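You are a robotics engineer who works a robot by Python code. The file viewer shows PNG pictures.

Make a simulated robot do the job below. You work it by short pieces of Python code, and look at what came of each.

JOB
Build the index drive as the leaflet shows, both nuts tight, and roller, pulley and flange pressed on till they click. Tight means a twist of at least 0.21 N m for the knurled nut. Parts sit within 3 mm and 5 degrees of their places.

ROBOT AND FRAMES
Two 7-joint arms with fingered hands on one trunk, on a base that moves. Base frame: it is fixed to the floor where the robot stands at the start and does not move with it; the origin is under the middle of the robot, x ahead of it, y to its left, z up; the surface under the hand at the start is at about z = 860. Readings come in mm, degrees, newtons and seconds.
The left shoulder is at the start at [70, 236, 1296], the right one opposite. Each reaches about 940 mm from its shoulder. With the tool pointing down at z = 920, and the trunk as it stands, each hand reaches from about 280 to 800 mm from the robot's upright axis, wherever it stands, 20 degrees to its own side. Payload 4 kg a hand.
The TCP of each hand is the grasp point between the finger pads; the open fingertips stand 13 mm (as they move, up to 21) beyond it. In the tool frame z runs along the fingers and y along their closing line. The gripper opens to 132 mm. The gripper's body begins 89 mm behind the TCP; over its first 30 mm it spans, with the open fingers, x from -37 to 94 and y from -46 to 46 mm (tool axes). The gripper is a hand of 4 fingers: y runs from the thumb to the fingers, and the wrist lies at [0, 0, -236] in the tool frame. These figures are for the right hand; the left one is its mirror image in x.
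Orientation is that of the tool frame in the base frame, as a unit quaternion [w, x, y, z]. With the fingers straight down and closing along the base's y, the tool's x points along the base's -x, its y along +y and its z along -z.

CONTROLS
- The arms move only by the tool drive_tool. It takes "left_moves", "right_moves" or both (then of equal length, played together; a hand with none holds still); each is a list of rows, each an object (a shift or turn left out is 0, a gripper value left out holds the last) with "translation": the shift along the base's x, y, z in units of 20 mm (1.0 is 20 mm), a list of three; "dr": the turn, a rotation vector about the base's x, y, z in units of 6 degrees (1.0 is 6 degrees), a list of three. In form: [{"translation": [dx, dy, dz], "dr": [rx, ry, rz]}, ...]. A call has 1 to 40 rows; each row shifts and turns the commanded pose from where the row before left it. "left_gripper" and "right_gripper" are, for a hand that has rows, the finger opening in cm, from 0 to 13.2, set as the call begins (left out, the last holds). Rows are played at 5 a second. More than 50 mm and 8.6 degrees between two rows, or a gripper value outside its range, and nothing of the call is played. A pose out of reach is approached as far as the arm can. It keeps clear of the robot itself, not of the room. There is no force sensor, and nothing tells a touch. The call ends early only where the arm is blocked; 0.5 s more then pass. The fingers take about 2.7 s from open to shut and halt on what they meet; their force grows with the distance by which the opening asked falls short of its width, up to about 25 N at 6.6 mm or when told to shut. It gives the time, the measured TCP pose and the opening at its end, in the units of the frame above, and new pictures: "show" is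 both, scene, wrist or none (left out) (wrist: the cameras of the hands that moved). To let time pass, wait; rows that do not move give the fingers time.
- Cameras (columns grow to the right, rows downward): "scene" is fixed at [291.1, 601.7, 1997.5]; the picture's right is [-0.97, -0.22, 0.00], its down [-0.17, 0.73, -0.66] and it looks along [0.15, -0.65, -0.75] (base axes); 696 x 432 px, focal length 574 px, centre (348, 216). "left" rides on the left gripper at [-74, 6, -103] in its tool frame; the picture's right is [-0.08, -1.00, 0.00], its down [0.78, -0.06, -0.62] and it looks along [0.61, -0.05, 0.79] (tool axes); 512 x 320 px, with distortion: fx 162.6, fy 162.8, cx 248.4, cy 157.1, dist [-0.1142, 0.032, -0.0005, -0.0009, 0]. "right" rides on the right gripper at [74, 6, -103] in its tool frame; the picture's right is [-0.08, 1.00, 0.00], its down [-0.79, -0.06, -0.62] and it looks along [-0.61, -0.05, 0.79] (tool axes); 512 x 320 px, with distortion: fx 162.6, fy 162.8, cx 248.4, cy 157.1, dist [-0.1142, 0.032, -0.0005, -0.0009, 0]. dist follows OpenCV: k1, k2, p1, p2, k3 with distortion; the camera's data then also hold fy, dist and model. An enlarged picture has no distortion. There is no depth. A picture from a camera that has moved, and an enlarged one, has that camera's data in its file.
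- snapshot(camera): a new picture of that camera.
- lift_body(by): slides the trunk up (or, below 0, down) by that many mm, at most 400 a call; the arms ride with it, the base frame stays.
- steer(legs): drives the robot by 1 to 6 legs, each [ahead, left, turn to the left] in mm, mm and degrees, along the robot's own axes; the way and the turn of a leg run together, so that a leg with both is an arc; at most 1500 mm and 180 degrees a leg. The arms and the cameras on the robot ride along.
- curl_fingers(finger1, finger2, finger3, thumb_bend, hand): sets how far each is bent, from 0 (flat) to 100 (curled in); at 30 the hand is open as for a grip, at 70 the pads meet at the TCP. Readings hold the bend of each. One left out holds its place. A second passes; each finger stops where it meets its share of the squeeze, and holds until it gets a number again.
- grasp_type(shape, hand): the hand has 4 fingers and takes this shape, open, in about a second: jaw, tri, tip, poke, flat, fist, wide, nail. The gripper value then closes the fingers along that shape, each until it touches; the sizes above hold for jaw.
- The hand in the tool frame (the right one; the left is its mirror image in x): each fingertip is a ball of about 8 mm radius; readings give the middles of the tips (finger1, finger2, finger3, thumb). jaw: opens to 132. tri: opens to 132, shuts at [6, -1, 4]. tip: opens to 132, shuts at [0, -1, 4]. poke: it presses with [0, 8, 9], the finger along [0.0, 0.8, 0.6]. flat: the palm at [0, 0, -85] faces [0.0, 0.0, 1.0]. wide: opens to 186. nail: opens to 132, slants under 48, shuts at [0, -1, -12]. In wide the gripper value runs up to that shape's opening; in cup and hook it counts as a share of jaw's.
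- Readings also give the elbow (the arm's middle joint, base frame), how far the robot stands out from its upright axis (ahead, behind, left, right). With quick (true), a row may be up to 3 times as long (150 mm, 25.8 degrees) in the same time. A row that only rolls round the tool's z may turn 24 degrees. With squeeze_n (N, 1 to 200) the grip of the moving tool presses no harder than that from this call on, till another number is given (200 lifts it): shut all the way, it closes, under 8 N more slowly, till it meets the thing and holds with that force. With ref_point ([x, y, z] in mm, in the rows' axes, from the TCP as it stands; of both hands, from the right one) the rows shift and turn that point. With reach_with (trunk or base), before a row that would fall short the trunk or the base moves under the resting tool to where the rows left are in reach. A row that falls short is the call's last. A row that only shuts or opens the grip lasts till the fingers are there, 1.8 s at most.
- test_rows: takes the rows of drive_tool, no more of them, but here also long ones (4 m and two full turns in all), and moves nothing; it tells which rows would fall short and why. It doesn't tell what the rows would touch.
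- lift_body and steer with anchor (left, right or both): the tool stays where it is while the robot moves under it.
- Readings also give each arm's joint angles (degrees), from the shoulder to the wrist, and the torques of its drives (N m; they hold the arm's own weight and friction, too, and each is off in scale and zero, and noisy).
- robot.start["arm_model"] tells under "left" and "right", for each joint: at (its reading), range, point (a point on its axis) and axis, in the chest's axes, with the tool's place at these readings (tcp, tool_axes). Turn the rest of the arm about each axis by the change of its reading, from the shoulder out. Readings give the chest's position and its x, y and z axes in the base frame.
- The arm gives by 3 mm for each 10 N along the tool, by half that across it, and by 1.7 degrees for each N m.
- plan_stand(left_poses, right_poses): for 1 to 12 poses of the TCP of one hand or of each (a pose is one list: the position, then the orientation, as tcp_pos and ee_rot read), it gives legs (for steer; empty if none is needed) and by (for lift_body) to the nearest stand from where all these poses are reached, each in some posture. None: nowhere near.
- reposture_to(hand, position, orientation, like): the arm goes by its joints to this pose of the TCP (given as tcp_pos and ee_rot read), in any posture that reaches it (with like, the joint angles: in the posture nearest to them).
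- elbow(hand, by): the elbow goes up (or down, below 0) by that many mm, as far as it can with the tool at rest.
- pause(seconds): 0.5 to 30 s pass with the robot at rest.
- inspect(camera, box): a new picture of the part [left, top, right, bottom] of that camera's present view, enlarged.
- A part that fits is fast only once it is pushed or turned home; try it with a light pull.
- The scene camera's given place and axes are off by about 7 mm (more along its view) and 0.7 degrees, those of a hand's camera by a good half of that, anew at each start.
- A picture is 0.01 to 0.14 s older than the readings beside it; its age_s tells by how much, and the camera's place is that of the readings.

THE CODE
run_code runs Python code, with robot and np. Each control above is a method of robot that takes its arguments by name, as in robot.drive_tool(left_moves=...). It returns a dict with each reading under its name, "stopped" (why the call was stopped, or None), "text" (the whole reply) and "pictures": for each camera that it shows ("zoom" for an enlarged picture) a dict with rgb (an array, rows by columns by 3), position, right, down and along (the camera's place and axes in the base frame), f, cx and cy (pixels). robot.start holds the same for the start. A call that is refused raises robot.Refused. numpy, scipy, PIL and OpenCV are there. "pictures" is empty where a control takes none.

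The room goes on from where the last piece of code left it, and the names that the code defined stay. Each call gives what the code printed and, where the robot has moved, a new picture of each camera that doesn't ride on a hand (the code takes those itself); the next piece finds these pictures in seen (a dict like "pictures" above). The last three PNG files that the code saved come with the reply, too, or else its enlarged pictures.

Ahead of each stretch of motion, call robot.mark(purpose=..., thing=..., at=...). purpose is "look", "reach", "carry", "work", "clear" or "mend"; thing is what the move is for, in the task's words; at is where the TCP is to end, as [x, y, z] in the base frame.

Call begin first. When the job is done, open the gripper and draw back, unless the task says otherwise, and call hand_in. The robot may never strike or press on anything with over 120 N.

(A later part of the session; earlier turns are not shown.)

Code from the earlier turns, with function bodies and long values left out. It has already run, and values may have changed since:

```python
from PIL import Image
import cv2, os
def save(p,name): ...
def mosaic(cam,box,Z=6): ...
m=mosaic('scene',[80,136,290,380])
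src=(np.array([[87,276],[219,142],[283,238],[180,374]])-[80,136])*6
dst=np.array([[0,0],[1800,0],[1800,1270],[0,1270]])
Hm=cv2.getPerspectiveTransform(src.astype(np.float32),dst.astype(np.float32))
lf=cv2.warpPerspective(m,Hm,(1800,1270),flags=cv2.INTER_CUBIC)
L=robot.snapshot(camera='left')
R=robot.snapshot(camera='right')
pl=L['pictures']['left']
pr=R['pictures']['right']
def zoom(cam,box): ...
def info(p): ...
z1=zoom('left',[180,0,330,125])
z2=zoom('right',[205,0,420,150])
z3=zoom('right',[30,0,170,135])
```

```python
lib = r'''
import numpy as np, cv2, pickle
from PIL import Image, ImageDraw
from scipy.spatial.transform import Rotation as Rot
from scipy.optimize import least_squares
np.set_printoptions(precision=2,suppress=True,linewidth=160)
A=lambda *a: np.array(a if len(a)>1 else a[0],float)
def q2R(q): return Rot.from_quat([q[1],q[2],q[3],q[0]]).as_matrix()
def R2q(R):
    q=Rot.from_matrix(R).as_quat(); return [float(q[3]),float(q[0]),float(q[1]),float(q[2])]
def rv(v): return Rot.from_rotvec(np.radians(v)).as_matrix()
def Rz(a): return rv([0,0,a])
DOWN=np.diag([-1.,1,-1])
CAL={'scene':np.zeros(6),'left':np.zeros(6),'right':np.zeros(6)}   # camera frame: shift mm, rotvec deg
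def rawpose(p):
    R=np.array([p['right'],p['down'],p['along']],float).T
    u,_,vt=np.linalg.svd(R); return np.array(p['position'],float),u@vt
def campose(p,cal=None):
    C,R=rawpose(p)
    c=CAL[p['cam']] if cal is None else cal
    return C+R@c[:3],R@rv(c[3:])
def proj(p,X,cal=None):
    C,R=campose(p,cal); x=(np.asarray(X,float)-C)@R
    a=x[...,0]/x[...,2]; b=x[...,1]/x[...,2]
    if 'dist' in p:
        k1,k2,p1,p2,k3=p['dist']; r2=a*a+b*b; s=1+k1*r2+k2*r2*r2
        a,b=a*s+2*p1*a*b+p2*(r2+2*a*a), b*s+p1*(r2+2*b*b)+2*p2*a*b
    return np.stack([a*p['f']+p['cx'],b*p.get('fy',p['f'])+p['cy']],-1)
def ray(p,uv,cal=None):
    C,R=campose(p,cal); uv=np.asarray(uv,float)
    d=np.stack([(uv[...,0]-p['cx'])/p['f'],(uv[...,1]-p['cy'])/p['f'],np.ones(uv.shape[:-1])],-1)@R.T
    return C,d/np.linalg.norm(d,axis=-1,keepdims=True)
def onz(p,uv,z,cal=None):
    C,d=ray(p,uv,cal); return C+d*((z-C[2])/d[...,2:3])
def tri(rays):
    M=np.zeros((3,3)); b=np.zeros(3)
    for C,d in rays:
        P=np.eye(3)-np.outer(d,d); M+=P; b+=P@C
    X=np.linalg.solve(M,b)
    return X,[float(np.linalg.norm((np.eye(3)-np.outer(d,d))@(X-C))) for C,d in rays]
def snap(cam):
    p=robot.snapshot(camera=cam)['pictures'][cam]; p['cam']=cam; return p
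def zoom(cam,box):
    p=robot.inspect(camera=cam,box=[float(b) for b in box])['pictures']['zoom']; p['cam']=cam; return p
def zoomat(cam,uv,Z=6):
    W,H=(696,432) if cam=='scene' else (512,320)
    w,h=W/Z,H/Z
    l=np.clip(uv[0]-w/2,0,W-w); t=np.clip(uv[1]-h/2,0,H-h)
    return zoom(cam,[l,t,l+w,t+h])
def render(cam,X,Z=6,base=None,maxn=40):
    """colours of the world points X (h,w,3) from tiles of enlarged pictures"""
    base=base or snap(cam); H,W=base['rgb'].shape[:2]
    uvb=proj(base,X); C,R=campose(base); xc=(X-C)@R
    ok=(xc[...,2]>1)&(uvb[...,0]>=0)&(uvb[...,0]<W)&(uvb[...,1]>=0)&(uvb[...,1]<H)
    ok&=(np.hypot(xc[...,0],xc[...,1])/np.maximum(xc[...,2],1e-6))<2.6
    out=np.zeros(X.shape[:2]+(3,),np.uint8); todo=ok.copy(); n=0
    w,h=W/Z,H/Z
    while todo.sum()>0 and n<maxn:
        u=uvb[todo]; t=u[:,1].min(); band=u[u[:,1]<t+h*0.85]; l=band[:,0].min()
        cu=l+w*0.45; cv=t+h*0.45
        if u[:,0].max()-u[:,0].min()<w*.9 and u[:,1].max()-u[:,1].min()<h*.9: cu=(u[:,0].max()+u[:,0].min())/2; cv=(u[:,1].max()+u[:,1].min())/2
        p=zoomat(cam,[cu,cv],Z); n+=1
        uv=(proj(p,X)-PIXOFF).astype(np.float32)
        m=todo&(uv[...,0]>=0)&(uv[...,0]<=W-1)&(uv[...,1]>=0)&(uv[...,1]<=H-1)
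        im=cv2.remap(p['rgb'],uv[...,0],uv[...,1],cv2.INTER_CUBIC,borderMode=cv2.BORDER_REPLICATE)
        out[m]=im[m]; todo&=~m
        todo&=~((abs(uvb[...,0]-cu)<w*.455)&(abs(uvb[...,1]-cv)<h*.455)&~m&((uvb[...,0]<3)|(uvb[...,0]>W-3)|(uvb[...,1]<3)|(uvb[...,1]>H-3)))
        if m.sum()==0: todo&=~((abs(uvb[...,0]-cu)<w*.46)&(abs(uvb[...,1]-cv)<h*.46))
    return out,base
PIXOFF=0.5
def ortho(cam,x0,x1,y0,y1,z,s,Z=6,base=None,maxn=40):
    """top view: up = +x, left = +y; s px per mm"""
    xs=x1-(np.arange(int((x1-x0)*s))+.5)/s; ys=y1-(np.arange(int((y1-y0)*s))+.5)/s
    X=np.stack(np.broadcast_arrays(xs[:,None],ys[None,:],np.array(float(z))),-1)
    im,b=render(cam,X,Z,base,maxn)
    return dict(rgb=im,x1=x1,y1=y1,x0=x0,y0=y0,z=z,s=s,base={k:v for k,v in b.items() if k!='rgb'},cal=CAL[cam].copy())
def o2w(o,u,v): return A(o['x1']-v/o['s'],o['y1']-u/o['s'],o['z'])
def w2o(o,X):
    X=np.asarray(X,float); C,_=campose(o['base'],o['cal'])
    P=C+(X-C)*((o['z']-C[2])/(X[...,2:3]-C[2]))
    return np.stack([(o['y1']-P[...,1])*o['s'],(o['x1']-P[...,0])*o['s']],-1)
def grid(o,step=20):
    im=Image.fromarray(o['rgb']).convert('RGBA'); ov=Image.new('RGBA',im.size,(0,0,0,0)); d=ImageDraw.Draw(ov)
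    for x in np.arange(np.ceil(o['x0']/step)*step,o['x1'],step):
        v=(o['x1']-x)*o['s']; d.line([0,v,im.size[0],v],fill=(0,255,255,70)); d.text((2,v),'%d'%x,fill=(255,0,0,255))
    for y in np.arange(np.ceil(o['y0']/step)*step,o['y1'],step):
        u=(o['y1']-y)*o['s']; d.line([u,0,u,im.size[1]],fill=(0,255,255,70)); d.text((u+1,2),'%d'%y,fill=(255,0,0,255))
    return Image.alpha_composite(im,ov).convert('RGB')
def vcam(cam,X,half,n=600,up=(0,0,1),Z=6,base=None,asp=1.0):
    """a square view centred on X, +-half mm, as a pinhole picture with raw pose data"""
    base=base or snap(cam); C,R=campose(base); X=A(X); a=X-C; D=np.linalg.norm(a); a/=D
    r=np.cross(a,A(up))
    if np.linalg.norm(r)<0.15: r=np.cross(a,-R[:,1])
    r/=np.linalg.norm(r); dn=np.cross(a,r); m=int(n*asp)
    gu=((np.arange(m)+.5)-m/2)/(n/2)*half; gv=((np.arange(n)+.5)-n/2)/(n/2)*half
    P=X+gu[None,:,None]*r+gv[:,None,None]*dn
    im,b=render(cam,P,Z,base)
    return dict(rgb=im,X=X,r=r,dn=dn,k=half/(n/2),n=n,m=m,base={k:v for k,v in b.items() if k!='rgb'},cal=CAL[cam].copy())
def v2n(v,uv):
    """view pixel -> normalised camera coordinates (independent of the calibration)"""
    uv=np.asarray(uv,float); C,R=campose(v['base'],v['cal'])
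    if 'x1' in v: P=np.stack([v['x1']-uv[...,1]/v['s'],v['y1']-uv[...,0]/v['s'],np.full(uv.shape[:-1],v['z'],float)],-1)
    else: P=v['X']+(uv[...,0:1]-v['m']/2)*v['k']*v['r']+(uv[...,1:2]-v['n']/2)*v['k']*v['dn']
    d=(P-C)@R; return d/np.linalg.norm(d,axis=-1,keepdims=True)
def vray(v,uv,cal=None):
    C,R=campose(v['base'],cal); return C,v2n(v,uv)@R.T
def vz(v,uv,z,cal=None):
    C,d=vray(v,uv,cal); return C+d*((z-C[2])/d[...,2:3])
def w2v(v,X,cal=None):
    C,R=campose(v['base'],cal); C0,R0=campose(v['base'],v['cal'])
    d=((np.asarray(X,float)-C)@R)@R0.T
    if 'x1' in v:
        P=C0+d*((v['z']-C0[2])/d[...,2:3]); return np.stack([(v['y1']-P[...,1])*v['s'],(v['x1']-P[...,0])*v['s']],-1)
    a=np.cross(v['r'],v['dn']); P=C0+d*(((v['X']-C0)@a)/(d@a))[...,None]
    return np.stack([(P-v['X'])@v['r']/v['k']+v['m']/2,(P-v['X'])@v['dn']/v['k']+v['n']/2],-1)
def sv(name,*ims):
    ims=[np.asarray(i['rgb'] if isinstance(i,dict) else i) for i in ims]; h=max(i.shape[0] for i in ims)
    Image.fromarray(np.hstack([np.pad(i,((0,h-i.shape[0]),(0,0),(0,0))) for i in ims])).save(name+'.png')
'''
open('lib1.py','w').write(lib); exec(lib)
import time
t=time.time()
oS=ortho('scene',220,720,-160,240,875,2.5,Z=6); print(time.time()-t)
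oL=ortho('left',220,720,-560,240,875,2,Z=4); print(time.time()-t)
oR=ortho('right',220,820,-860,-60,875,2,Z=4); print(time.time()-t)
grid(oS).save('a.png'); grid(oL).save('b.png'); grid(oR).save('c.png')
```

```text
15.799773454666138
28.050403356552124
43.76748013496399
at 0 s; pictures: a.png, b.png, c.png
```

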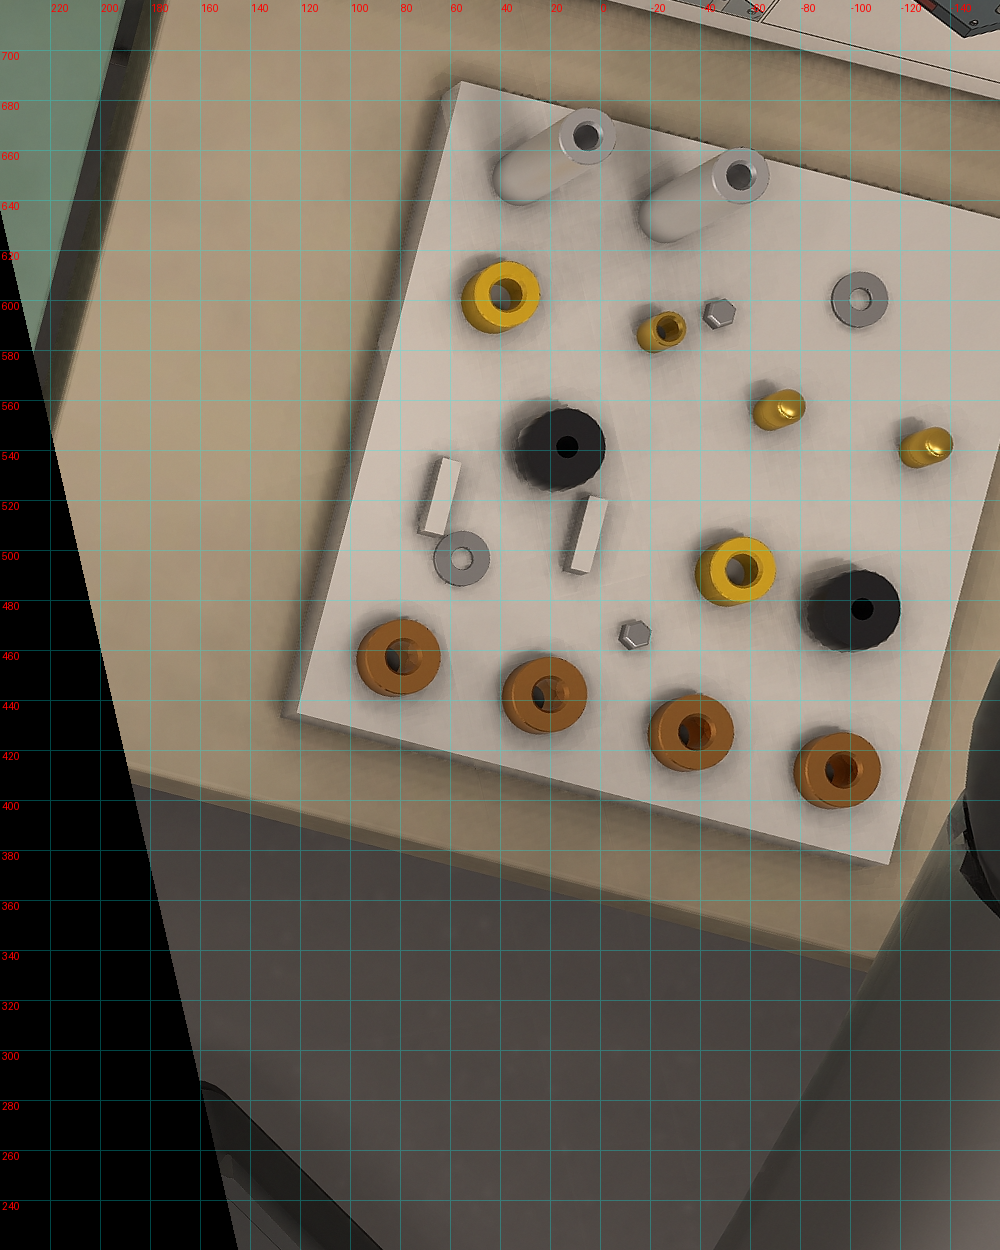

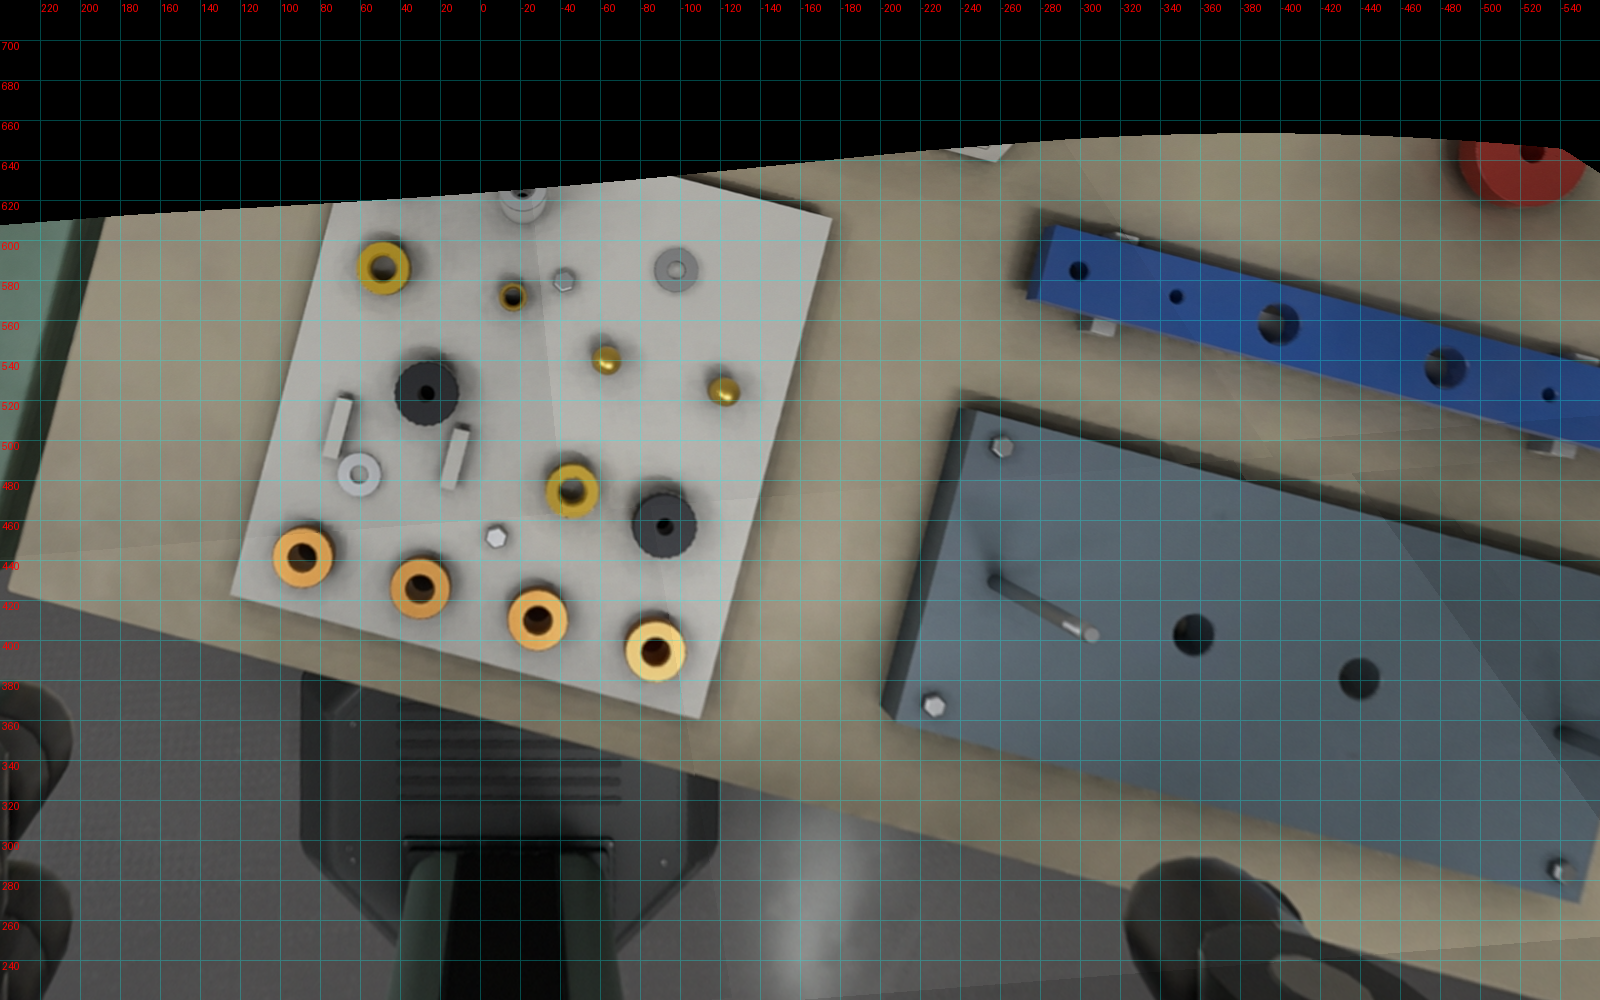

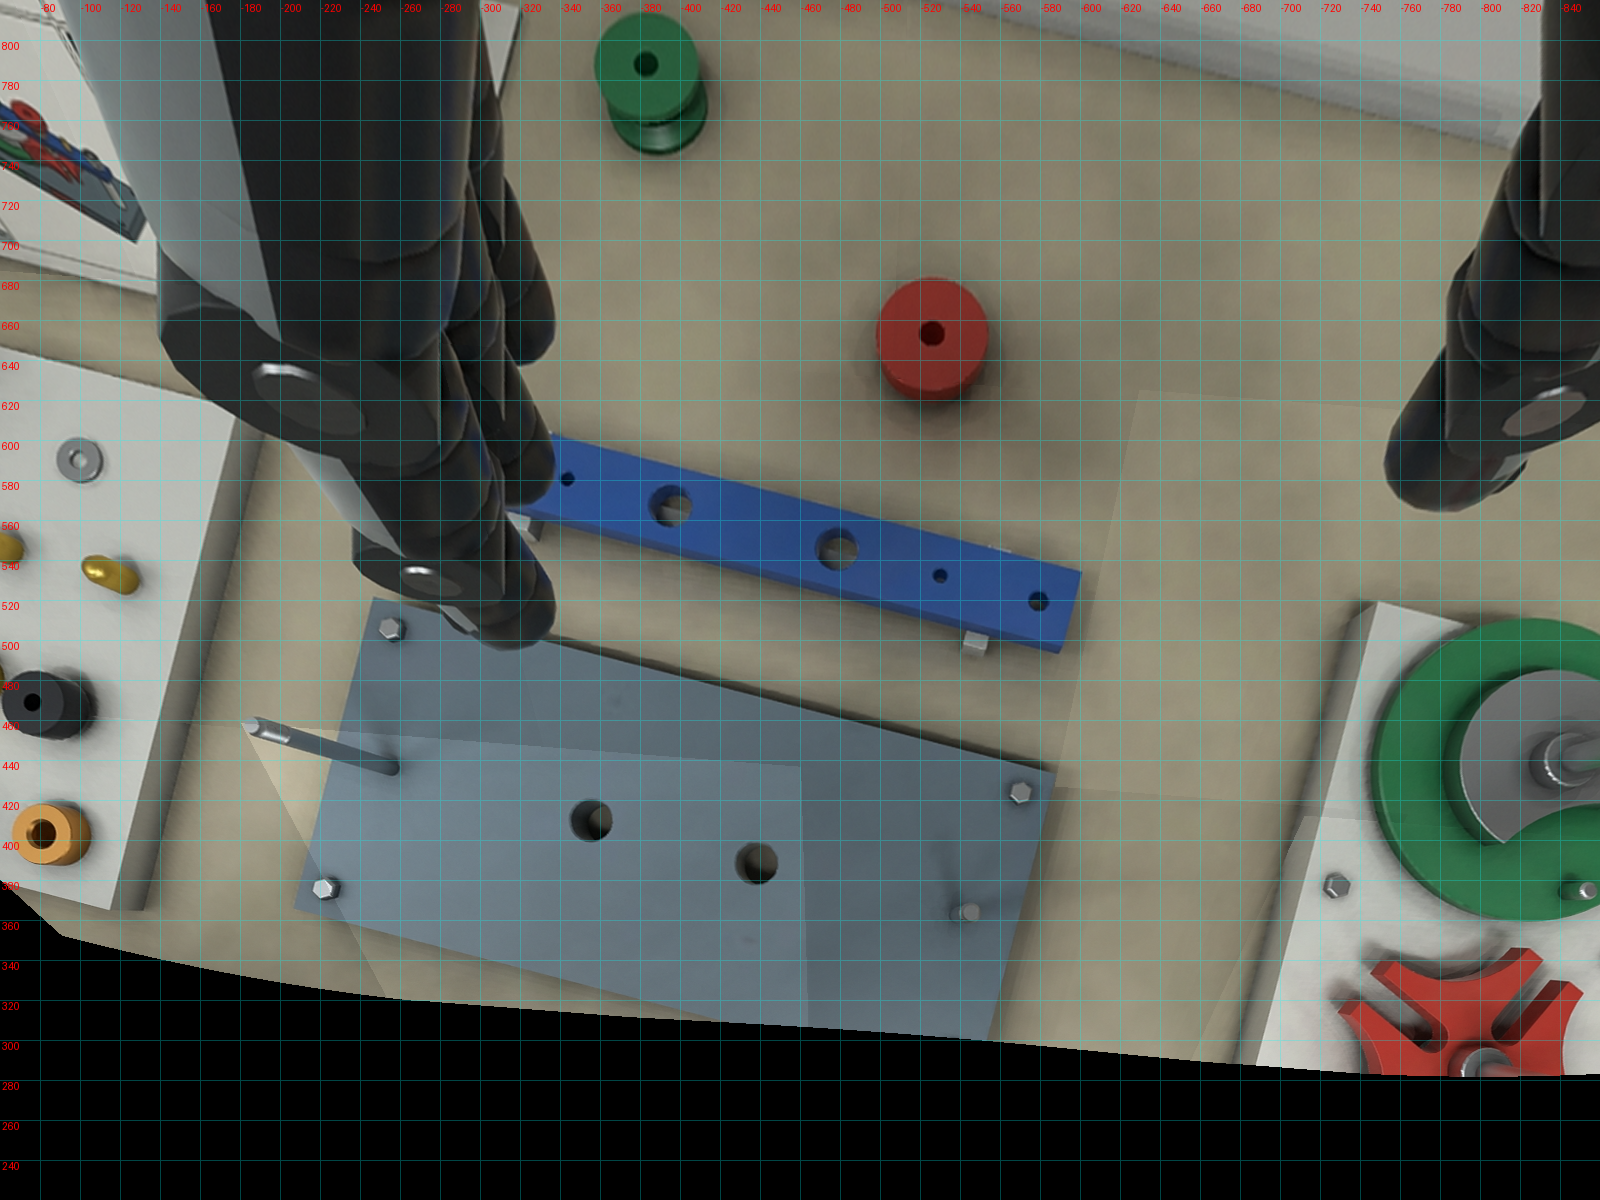

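```python
lib2=r'''
from scipy.ndimage import map_coordinates, gaussian_filter
def lin(im): return np.log(np.asarray(im,float)+12)
def fitcirc(o,c,r,dc=3,dr=1.5,arc=None,pol=0,sig=1.0,ch=None):
    """circle in a top view; c world xy on the view's plane, r mm. arc: (a0,a1) degrees in the world's xy"""
    s=o['s']; im=lin(o['rgb'])
    if ch is not None: im=(im@np.asarray(ch,float))[...,None]
    im=gaussian_filter(im,(sig,sig,0))
    gy,gx=np.gradient(im,axis=(0,1))
    arcs=[(0,360)] if arc is None else ([arc] if np.isscalar(arc[0]) else arc)
    th=np.radians(np.concatenate([np.arange(a,b,3.) for a,b in arcs])); du,dv=-np.sin(th),-np.cos(th)
    def resp(u,v):
        g=np.stack([map_coordinates(gx[...,k],[v-.5,u-.5],order=1)*du+map_coordinates(gy[...,k],[v-.5,u-.5],order=1)*dv for k in range(im.shape[2])],-1)
        return np.linalg.norm(g,axis=-1) if pol==0 else np.maximum(pol*g.mean(-1),0)
    u0,v0=(o['y1']-c[1])*s,(o['x1']-c[0])*s; st=max(1.,0.25*s)
    U,V,Rr=np.meshgrid(u0+np.arange(-dc*s,dc*s+.1,st),v0+np.arange(-dc*s,dc*s+.1,st),r*s+np.arange(-dr*s,dr*s+.1,st),indexing='ij')
    U,V,Rr=U.ravel(),V.ravel(),Rr.ravel(); du0,dv0=du,dv; du,dv=du[::3],dv[::3]
    sc=np.sqrt(resp(U[:,None]+Rr[:,None]*du,V[:,None]+Rr[:,None]*dv)).mean(1); du,dv=du0,dv0
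    i=sc.argmax(); x=np.array([U[i],V[i],Rr[i]])
    for w in (max(2,.45*s),max(1.5,.3*s)):
        t=np.arange(-w,w+.01,.1)[:,None]; g=resp(x[0]+(x[2]+t)*du,x[1]+(x[2]+t)*dv)
        k=g.argmax(0); gm=g.max(0); good=(k>0)&(k<len(t)-1)&(gm>.2*np.median(gm))
        gg=np.maximum(g-.6*gm,0); tt=(gg*t).sum(0)/(gg.sum(0)+1e-12)
        if good.sum()<8: break
        pu=(x[0]+(x[2]+tt)*du)[good]; pv=(x[1]+(x[2]+tt)*dv)[good]
        if dr>0: res=least_squares(lambda q:np.hypot(pu-q[0],pv-q[1])-q[2],x,loss='cauchy',f_scale=.08*s); x=res.x
        else: res=least_squares(lambda q:np.hypot(pu-q[0],pv-q[1])-x[2],x[:2],loss='cauchy',f_scale=.08*s); x[:2]=res.x
    q=float(np.median(abs(res.fun))/s) if good.sum()>=8 else 9
    o.setdefault('fits',[]).append(x.copy())
    return dict(uv=x[:2].copy(),P=o2w(o,*x[:2]),r=x[2]/s,n=v2n(o,x[:2]),base=o['base'],q=q,good=good.mean(),
                k=x[2]/s/(campose(o['base'],o['cal'])[0][2]-o['z']))
def drawn(o,pts=(),circ=(),up=1):
    im=np.ascontiguousarray(o['rgb'].copy())
    if up!=1: im=cv2.resize(im,None,fx=up,fy=up,interpolation=cv2.INTER_CUBIC)
    for u,v,r in o.get('fits',[]):
        for a in np.arange(0,360,12):
            cv2.circle(im,(int((( u+r*np.cos(np.radians(a)))*up-.5)*16),int(((v+r*np.sin(np.radians(a)))*up-.5)*16)),12,(255,0,255),-1,cv2.LINE_AA,4)
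        cv2.drawMarker(im,(int(u*up),int(v*up)),(255,0,255),cv2.MARKER_CROSS,7)
    for X in pts:
        u,v=w2v(o,X)*up; cv2.drawMarker(im,(int(u),int(v)),(0,255,255),cv2.MARKER_CROSS,9)
    for cc in circ:
        X,r=A(cc[0]),cc[1]; Rm=cc[2] if len(cc)>2 else np.eye(3); a=np.radians(np.arange(0,360,8.))
        for u,v in w2v(o,X+r*np.stack([np.cos(a),np.sin(a),0*a],-1)@Rm.T)*up:
            if abs(u)<1e4 and abs(v)<1e4: cv2.circle(im,(int((u-.5)*16),int((v-.5)*16)),12,(0,255,255),-1,cv2.LINE_AA,4)
    return im
def patch(cam,X,half,s=6,base=None):
    return ortho(cam,X[0]-half,X[0]+half,X[1]-half,X[1]+half,X[2],s,6,base)
def sheet(name,ims,cols=6):
    ims=[np.asarray(i['rgb'] if isinstance(i,dict) else i) for i in ims]
    h=max(i.shape[0] for i in ims); w=max(i.shape[1] for i in ims); rows=-(-len(ims)//cols); cols=min(cols,len(ims))
    out=np.zeros((rows*h,cols*w,3),np.uint8)
    for k,i in enumerate(ims): out[k//cols*h:k//cols*h+i.shape[0],k%cols*w:k%cols*w+i.shape[1]]=i
    Image.fromarray(out).save(name+'.png')
'''
open('lib2.py','w').write(lib2); exec(lib2)
bS,bL,bR=snap('scene'),snap('left'),snap('right')
# name: per camera (x,y on z=875), radius
g={'B1':dict(scene=(457.3,78.5,15),left=(441.5,88.8,15)),
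'B2':dict(scene=(442.5,20.3,15),left=(425.8,30,15)),
'B3':dict(scene=(427.5,-38.2,15),left=(410.3,-28.8,15)),
'B4':dict(scene=(412.3,-96.8,15),left=(394.5,-87.8,15),right=(403,-80.5,15)),
'W1':dict(scene=(496.7,55.5,11),left=(483,60.5,11)),
'W2':dict(scene=(600.5,-103.8,11),left=(585,-98,11),right=(590,-99.5,11)),
'N1':dict(scene=(541.3,13.3,4.4),left=(523.5,26.8,4.2)),
'N2':dict(scene=(476.5,-104.8,4.4),left=(457,-92.5,4.2),right=(469,-76,4.4)),
'C1':dict(scene=(602.5,37,13),left=(586,48.8,13)),
'C2':dict(scene=(492.3,-57,13),left=(474.5,-46,13)),
'H1':dict(left=(402.5,-356.7,10.5),right=(410,-355.5,10.5)),
'H2':dict(left=(380.7,-439.6,10.5),right=(388.3,-438,10.5)),
'bH1':dict(left=(558,-399,10.5),right=(567.3,-395,10.5)),
'bH2':dict(left=(536,-482.5,10.5),right=(545.5,-478,10.5)),
'bO2':dict(left=(522.5,-534.3,3.5),right=(532.3,-530,3.5)),
'bO1':dict(left=(571.7,-347.8,3.5),right=(580.5,-343.2,3.5)),
'T1':dict(left=(402.5,-305.5,3.5),right=(457.5,-185,4)),
}
OBS=[]; ims=[]; P0={}
for n,d in g.items():
    for cam,(x,y,r) in d.items():
        o=patch(cam,(x,y,875),19,6,dict(scene=bS,left=bL,right=bR)[cam]); P0[n,cam]=o
        f=fitcirc(o,(x,y),r,dc=1.2,dr=.8); f['name']=n; OBS.append(f); ims.append(drawn(o))
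        print(n,cam,f['P'],round(f['r'],2),round(f['q'],2),round(f['good'],2))
sheet('a',ims,8)
```

```text
B1 scene [457.26  78.84 875.  ] 15.07 0.03 0.92
B1 left [441.38  88.8  875.  ] 14.69 0.03 1.0
B2 scene [442.18  20.16 875.  ] 15.06 0.03 0.96
B2 left [425.74  29.8  875.  ] 14.73 0.02 0.92
B3 scene [427.09 -38.5  875.  ] 15.07 0.03 0.97
B3 left [410.22 -28.76 875.  ] 14.73 0.02 1.0
B4 scene [412.   -97.21 875.  ] 15.07 0.04 0.89
B4 left [394.33 -87.63 875.  ] 14.77 0.03 0.98
B4 right [402.82 -80.83 875.  ] 14.66 0.03 0.87
W1 scene [496.63  55.   875.  ] 11.03 0.04 0.84
W1 left [483.16  60.1  875.  ] 10.7 0.02 1.0
W2 scene [ 600.17 -103.86  875.  ] 11.4 0.09 0.91
W2 left [584.84 -98.13 875.  ] 11.29 0.05 0.99
W2 right [589.98 -99.84 875.  ] 11.74 0.04 0.72
N1 scene [541.18  13.06 875.  ] 4.37 0.03 1.0
N1 left [523.61  26.04 875.  ] 3.33 0.07 0.71
N2 scene [ 476.37 -104.98  875.  ] 4.37 0.03 1.0
N2 left [456.36 -92.61 875.  ] 4.14 0.02 1.0
N2 right [468.87 -76.11 875.  ] 4.28 0.05 1.0
C1 scene [602.43  37.08 875.  ] 13.17 0.04 0.88
C1 left [586.02  48.22 875.  ] 13.16 0.02 0.97
C2 scene [492.17 -57.27 875.  ] 13.15 0.04 0.88
C2 left [474.25 -46.25 875.  ] 13.17 0.01 0.88
H1 left [ 402.52 -356.73  875.  ] 10.18 0.02 0.89
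H1 right [ 409.88 -355.79  875.  ] 10.28 0.04 0.98
H2 left [ 380.62 -439.59  875.  ] 10.15 0.02 0.98
H2 right [ 388.43 -438.56  875.  ] 10.3 0.03 0.89
bH1 left [ 558.04 -399.36  875.  ] 10.28 0.02 0.79
bH1 right [ 566.97 -395.58  875.  ] 10.43 0.02 0.86
bH2 left [ 536.14 -482.81  875.  ] 10.26 0.02 0.79
bH2 right [ 545.62 -478.79  875.  ] 10.49 0.03 0.91
bO2 left [ 522.45 -534.1   875.  ] 3.12 0.04 0.99
bO2 right [ 532.   -530.33  875.  ] 3.41 0.02 0.95
bO1 left [ 571.6  -347.88  875.  ] 3.17 0.03 1.0
bO1 right [ 580.52 -344.06  875.  ] 3.23 0.03 1.0
T1 left [ 402.13 -305.84  875.  ] 3.67 0.02 1.0
T1 right [ 457.39 -185.6   875.  ] 3.81 0.02 1.0
at 0 s; pictures: a.png
```

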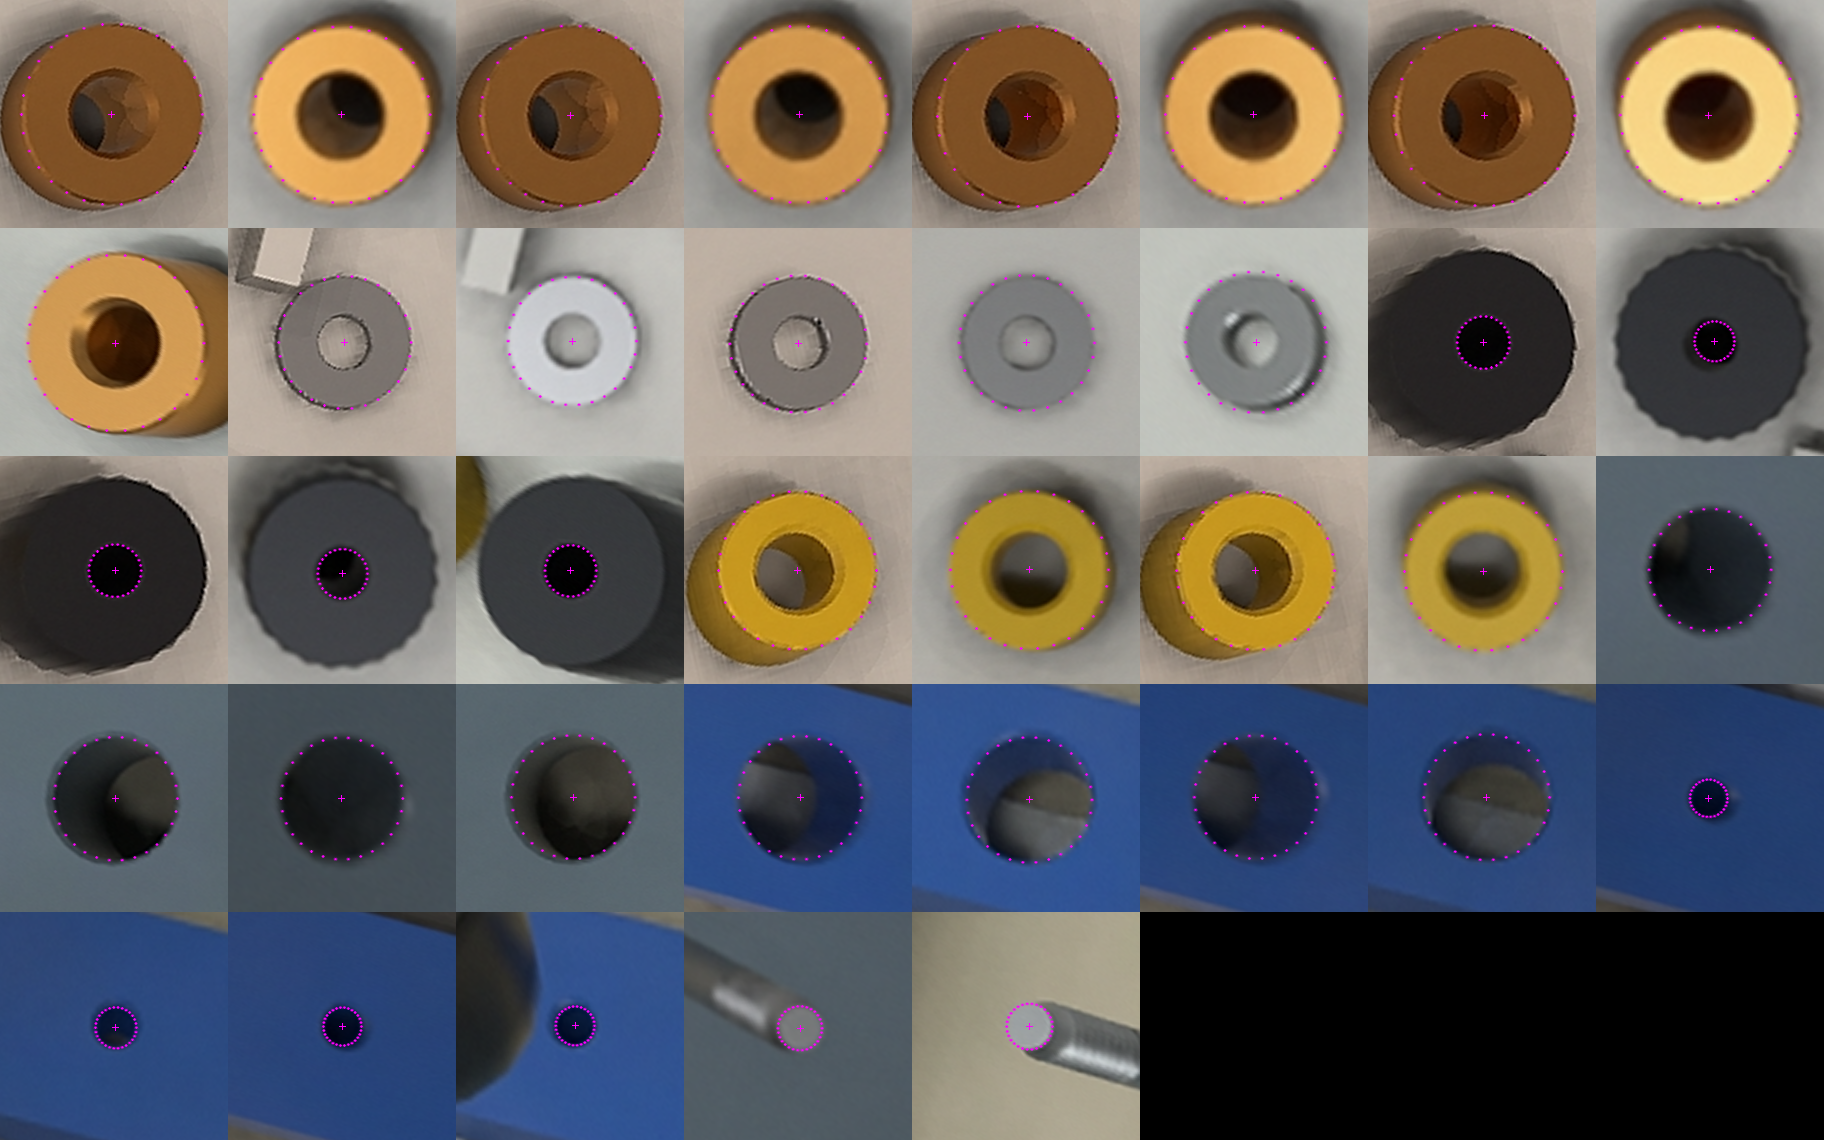

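```python
lib3=r'''
LM={}
def vkey(b): return (b['cam'],)+tuple(np.round(b['position'],1))+tuple(np.round(b['right'],4))
def BA(obs,verbose=True,setcal=True,extra=None,sp=.25,sr=.06):
    names=sorted({o['name'] for o in obs if sum(p['name']==o['name'] for p in obs)>1}); obs=[o for o in obs if o['name'] in names]
    keys=sorted({vkey(o['base']) for o in obs if o['base']['cam']!='scene'}); cams=['scene','left','right']
    X0=[]
    for n in names:
        rs=[]
        for o in obs:
            if o['name']==n: C,R=campose(o['base']); rs.append((C,R@o['n']))
        X0.append(tri(rs)[0])
    Cr=np.array([rawpose(o['base'])[0] for o in obs]); Rr=np.array([rawpose(o['base'])[1] for o in obs]); nn=np.array([o['n'] for o in obs])
    ci=np.array([cams.index(o['base']['cam']) for o in obs]); li=np.array([names.index(o['name']) for o in obs])
    ki=np.array([keys.index(vkey(o['base'])) if o['base']['cam']!='scene' else len(keys) for o in obs])
    w=np.array([o.get('w',1) for o in obs]); nk=len(keys)
    pri=np.array([[6,6,9,.6,.6,.6],[3,3,4,.35,.35,.35],[3,3,4,.35,.35,.35]])
    def res(x):
        cal=x[:18].reshape(3,6); pv=np.vstack([x[18:18+6*nk].reshape(-1,6),np.zeros((1,6))]); X=x[18+6*nk:].reshape(-1,3)
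        c=cal[ci]+pv[ki]; C=Cr+np.einsum('nij,nj->ni',Rr,c[:,:3]); R=Rr@Rot.from_rotvec(np.radians(c[:,3:])).as_matrix()
        d=np.einsum('nij,nj->ni',R,nn); v=X[li]-C; D=np.linalg.norm(v,axis=1)
        sg=np.where(ci==0,.15,.06+D*.0003)/w
        e=np.cross(d,v)/sg[:,None]; en=np.linalg.norm(e,axis=1,keepdims=True)+1e-9
        er=e*np.sqrt(np.log1p((en/2)**2))*2/en
        res.e=np.linalg.norm(np.cross(d,v),axis=1)
        ex=extra(cal,dict(zip(names,X))) if extra else []
        return np.concatenate([er.ravel(),(cal/pri).ravel(),(pv[:-1]/A(sp,sp,sp,sr,sr,sr)).ravel(),ex])
    x0=np.concatenate([np.concatenate([CAL[c] for c in cams]),np.zeros(6*nk),np.ravel(X0)])
    s=least_squares(res,x0); x=s.x; res(x); sd=np.sqrt(np.diag(np.linalg.pinv(s.jac.T@s.jac)))
    X=x[18+6*nk:].reshape(-1,3)
    if setcal:
        for i,c in enumerate(cams): CAL[c]=x[6*i:6*i+6].copy()
        LM.update(dict(zip(names,X)))
    BA.pv=dict(zip(keys,x[18:18+6*nk].reshape(-1,6)))
    if verbose:
        for i,c in enumerate(cams): print(c,x[6*i:6*i+6],'+-',sd[6*i:6*i+6])
        for k,v in BA.pv.items():
            if verbose>1: print(k[:4],v)
        for j,n in enumerate(names):
            rr=[o['k']*(campose(o['base'])[0][2]-X[j][2]) for o in obs if o['name']==n and 'k' in o]
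            print(n,X[j],'+-',sd[18+6*nk+3*j:][:3],'r',np.round(np.median(rr),2) if rr else '','e',res.e[li==j])
'''
open('lib3.py','w').write(lib3); exec(lib3)
OBS=[o for o in OBS if not(o['name']=='N1' and o['base']['cam']=='left') and not (o['name']=='W2')]
for cam,c in dict(scene=(600.2,-103.8),left=(584.9,-98.1),right=(589.8,-99.5)).items():
    f=fitcirc(P0['W2',cam],c,4.5,dc=.7,dr=.4); f['name']='W2'; OBS.append(f); print(f['P'],f['r'])
BA(OBS)
```

```text
[ 600.17 -103.88  875.  ] 4.076429199048451
[584.74 -98.15 875.  ] 4.860998625002574
[589.95 -98.99 875.  ] 4.246067997673675
scene [ 2.04  1.82  0.36 -0.2   0.34  0.04] +- [4.4  5.11 6.74 0.25 0.2  0.26]
left [ 0.72 -1.02 -1.58  0.17  0.11 -0.14] +- [2.46 2.44 2.67 0.25 0.21 0.22]
right [ 0.35 -0.52 -1.32  0.16 -0.    0.05] +- [2.7  2.53 2.76 0.24 0.23 0.22]
B1 [445.89  86.37 881.8 ] +- [3.12 3.15 3.73] r 14.73 e [0. 0.]
B2 [430.68  28.22 881.61] +- [3.05 2.97 3.74] r 14.74 e [0.04 0.06]
B3 [415.51 -29.64 881.79] +- [2.99 2.82 3.77] r 14.74 e [0.05 0.09]
B4 [400.22 -87.58 882.03] +- [2.95 2.71 3.81] r 14.56 e [0.02 0.01 0.05]
C1 [588.42  46.39 885.09] +- [3.21 3.06 3.72] r 12.96 e [0.03 0.05]
C2 [479.27 -46.45 885.01] +- [2.98 2.77 3.75] r 12.95 e [0.01 0.02]
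H1 [ 407.56 -355.9   877.46] +- [2.91 2.74 3.75] r 10.19 e [0.01 0.  ]
H2 [ 386.13 -438.25  877.55] +- [2.97 2.93 3.86] r 10.18 e [0.03 0.01]
N2 [462.85 -91.23 888.63] +- [2.93 2.68 3.78] r 4.12 e [0.02 0.1  0.1 ]
T1 [ 433.37 -256.5   953.87] +- [2.72 2.47 3.34] r 3.0 e [0.02 0.02]
W1 [485.97  59.43 875.02] +- [3.12 3.08 3.76] r 10.86 e [0.03 0.04]
W2 [588.1  -98.56 875.44] +- [3.11 2.73 3.93] r 4.25 e [0.01 0.07 0.07]
bH1 [ 562.36 -396.43  879.53] +- [3.04 2.85 3.76] r 10.25 e [0.03 0.02]
bH2 [ 540.95 -478.66  879.98] +- [3.07 3.07 3.82] r 10.26 e [0.01 0.  ]
bO1 [ 575.73 -345.5   879.49] +- [3.04 2.76 3.74] r 3.17 e [0.08 0.06]
bO2 [ 527.54 -529.51  879.88] +- [3.11 3.24 3.89] r 3.23 e [0.03 0.02]
at 0 s; pictures: none, as the robot has not moved
```

```python
lib4=r'''
ST={}
def upd(r):
    ST.update({k:v for k,v in r.items() if k not in('pictures','text')}); return r
def tcp(h='right'): return A(ST[h+'_tcp_pos']),q2R(ST[h+'_ee_rot'])
def t2w(v,h='right'):
    p,R=tcp(h); return p+np.asarray(v,float)@R.T
def w2t(X,h='right'):
    p,R=tcp(h); return (np.asarray(X,float)-p)@R
def yawR(a): return Rz(a)@DOWN
def yawof(R): return float(np.degrees(np.arctan2(-R[0,1],R[1,1])))
def rotv(R): return np.degrees(Rot.from_matrix(R).as_rotvec())
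def show(h='right'):
    p,R=tcp(h); print('t',ST['time'],h,p,'yaw %.2f'%yawof(R),'z-axis',np.degrees(R[:2,2]),'grip',ST[h+'_grip_width'],ST[h+'_shape'],'stop',ST['stopped'])
    print('   tips',ST[h+'_fingertips'],'bend',ST[h+'_bend']); print('   q',ST[h+'_joint angles'],'tau',ST[h+'_joint torques'],'elbow',ST[h+'_elbow'])
def rows_of(poses,p0,R0):
    out=[]
    for p,R in poses:
        out.append(dict(translation=((A(p)-p0)/20).tolist(),dr=(rotv(R@R0.T)/6).tolist())); p0,R0=A(p),R
    return out
'''
open('lib4.py','w').write(lib4); exec(lib4); upd(robot.start)
v1=vcam('scene',t2w([0,74,-15],'left'),50,700)
v2=vcam('right',t2w([0,74,0]),25,700,up=(0,0,1)); v3=vcam('right',t2w([0,-75,0]),25,700)
sv('a',drawn(v1,pts=[t2w(t,'left') for t in ST['left_fingertips']]))
sv('b',drawn(v2,pts=[t2w(t) for t in ST['right_fingertips']]),drawn(v3,pts=[t2w(t) for t in ST['right_fingertips']]))
p0,R0=tcp()
for yaw in (-15,30,75,-60,-105):
    pts=[(446,86,930),(446,86,885),(635,30,915),(407,-356,930),(407,-356,885),(433,-256,960),(360,-540,960),(440,-820,930),(290,-790,930),(765,-390,885),(550,-440,880)]
    r=robot.test_rows(right_moves=rows_of([(p,yawR(yaw)) for p in pts[:7]],p0,R0)); print(yaw,r['text'])
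    r=robot.test_rows(right_moves=rows_of([(p,yawR(yaw)) for p in pts[7:]],p0,R0)); print(yaw,r['text'])
```

```text
-15 right hand would fall short: row 1, 2, 3, 4 (row 1: joint 1, 2 at its end (1 is at the shoulder); short by 242.0 mm and 6.0 degrees; another posture of the arm reaches the last pose; with reach_with the robot looks for a place from which the rows are in reach)
right fingertips at the last pose, as now bent (base frame): [[356.0, -462.0, 956.0], [378.0, -468.0, 956.0], [400.0, -474.0, 956.0], [339.0, -612.0, 957.0]]
-15 right hand would fall short: row 1, 3, 4 (row 1: joint 1 at its end (1 is at the shoulder); short by 32.0 mm and 1.0 degrees; another posture of the arm reaches the last pose; with reach_with the robot looks for a place from which the rows are in reach)
right fingertips at the last pose, as now bent (base frame): [[546.0, -362.0, 876.0], [568.0, -368.0, 876.0], [590.0, -374.0, 876.0], [529.0, -512.0, 877.0]]
30 right hand would fall short: row 1, 2, 3, 4 (row 1: joint 1, 2 at its end (1 is at the shoulder); short by 242.0 mm and 11.0 degrees; another posture of the arm reaches the last pose; with reach_with the robot looks for a place from which the rows are in reach)
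right fingertips at the last pose, as now bent (base frame): [[302.0, -487.0, 956.0], [322.0, -475.0, 956.0], [342.0, -464.0, 956.0], [396.0, -605.0, 957.0]]
30 right hand would fall short: row 1, 3, 4 (row 1: joint 1 at its end (1 is at the shoulder); short by 32.0 mm and 3.0 degrees; another posture of the arm reaches the last pose; with reach_with the robot looks for a place from which the rows are in reach)
right fingertips at the last pose, as now bent (base frame): [[492.0, -387.0, 876.0], [512.0, -375.0, 876.0], [532.0, -364.0, 876.0], [586.0, -505.0, 877.0]]
75 right hand would fall short: row 1, 2, 3, 4 (row 1: joint 1, 2 at its end (1 is at the shoulder); short by 242.0 mm and 28.0 degrees; another posture of the arm reaches the last pose; with reach_with the robot looks for a place from which the rows are in reach)
right fingertips at the last pose, as now bent (base frame): [[281.0, -543.0, 956.0], [287.0, -520.0, 956.0], [293.0, -498.0, 956.0], [431.0, -559.0, 957.0]]
75 right hand would fall short: row 1, 2, 3, 4 (row 1: joint 1 at its end (1 is at the shoulder); short by 33.0 mm and 7.0 degrees; another posture of the arm reaches the last pose; with reach_with the robot looks for a place from which the rows are in reach)
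right fingertips at the last pose, as now bent (base frame): [[471.0, -443.0, 876.0], [477.0, -420.0, 876.0], [483.0, -398.0, 876.0], [621.0, -459.0, 877.0]]
-60 right hand would fall short: row 1, 2, 3, 4 (row 1: joint 1, 2 at its end (1 is at the shoulder); short by 242.0 mm and 22.0 degrees; another posture of the arm reaches the last pose; with reach_with the robot looks for a place from which the rows are in reach)
right fingertips at the last pose, as now bent (base frame): [[411.0, -483.0, 956.0], [423.0, -503.0, 956.0], [434.0, -522.0, 956.0], [294.0, -577.0, 957.0]]
-60 right hand would fall short: row 1, 3, 4 (row 1: joint 1 at its end (1 is at the shoulder); short by 32.0 mm and 5.0 degrees; another posture of the arm reaches the last pose; with reach_with the robot looks for a place from which the rows are in reach)
right fingertips at the last pose, as now bent (base frame): [[601.0, -383.0, 876.0], [613.0, -403.0, 876.0], [624.0, -422.0, 876.0], [484.0, -477.0, 877.0]]
-105 right hand would fall short: row 1, 2, 3, 4, 6 (row 1: joint 1, 2 at its end (1 is at the shoulder); short by 242.0 mm and 40.0 degrees; another posture of the arm reaches the last pose; with reach_with the robot looks for a place from which the rows are in reach)
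right fingertips at the last pose, as now bent (base frame): [[436.0, -536.0, 956.0], [430.0, -559.0, 956.0], [424.0, -581.0, 956.0], [286.0, -520.0, 957.0]]
-105 right hand would fall short: row 1, 3, 4 (row 1: joint 1 at its end (1 is at the shoulder); short by 33.0 mm and 9.0 degrees; another posture of the arm reaches the last pose; with reach_with the robot looks for a place from which the rows are in reach)
right fingertips at the last pose, as now bent (base frame): [[626.0, -436.0, 876.0], [620.0, -459.0, 876.0], [614.0, -481.0, 876.0], [476.0, -420.0, 877.0]]
at 0 s; pictures: scene, a.png, b.png
```

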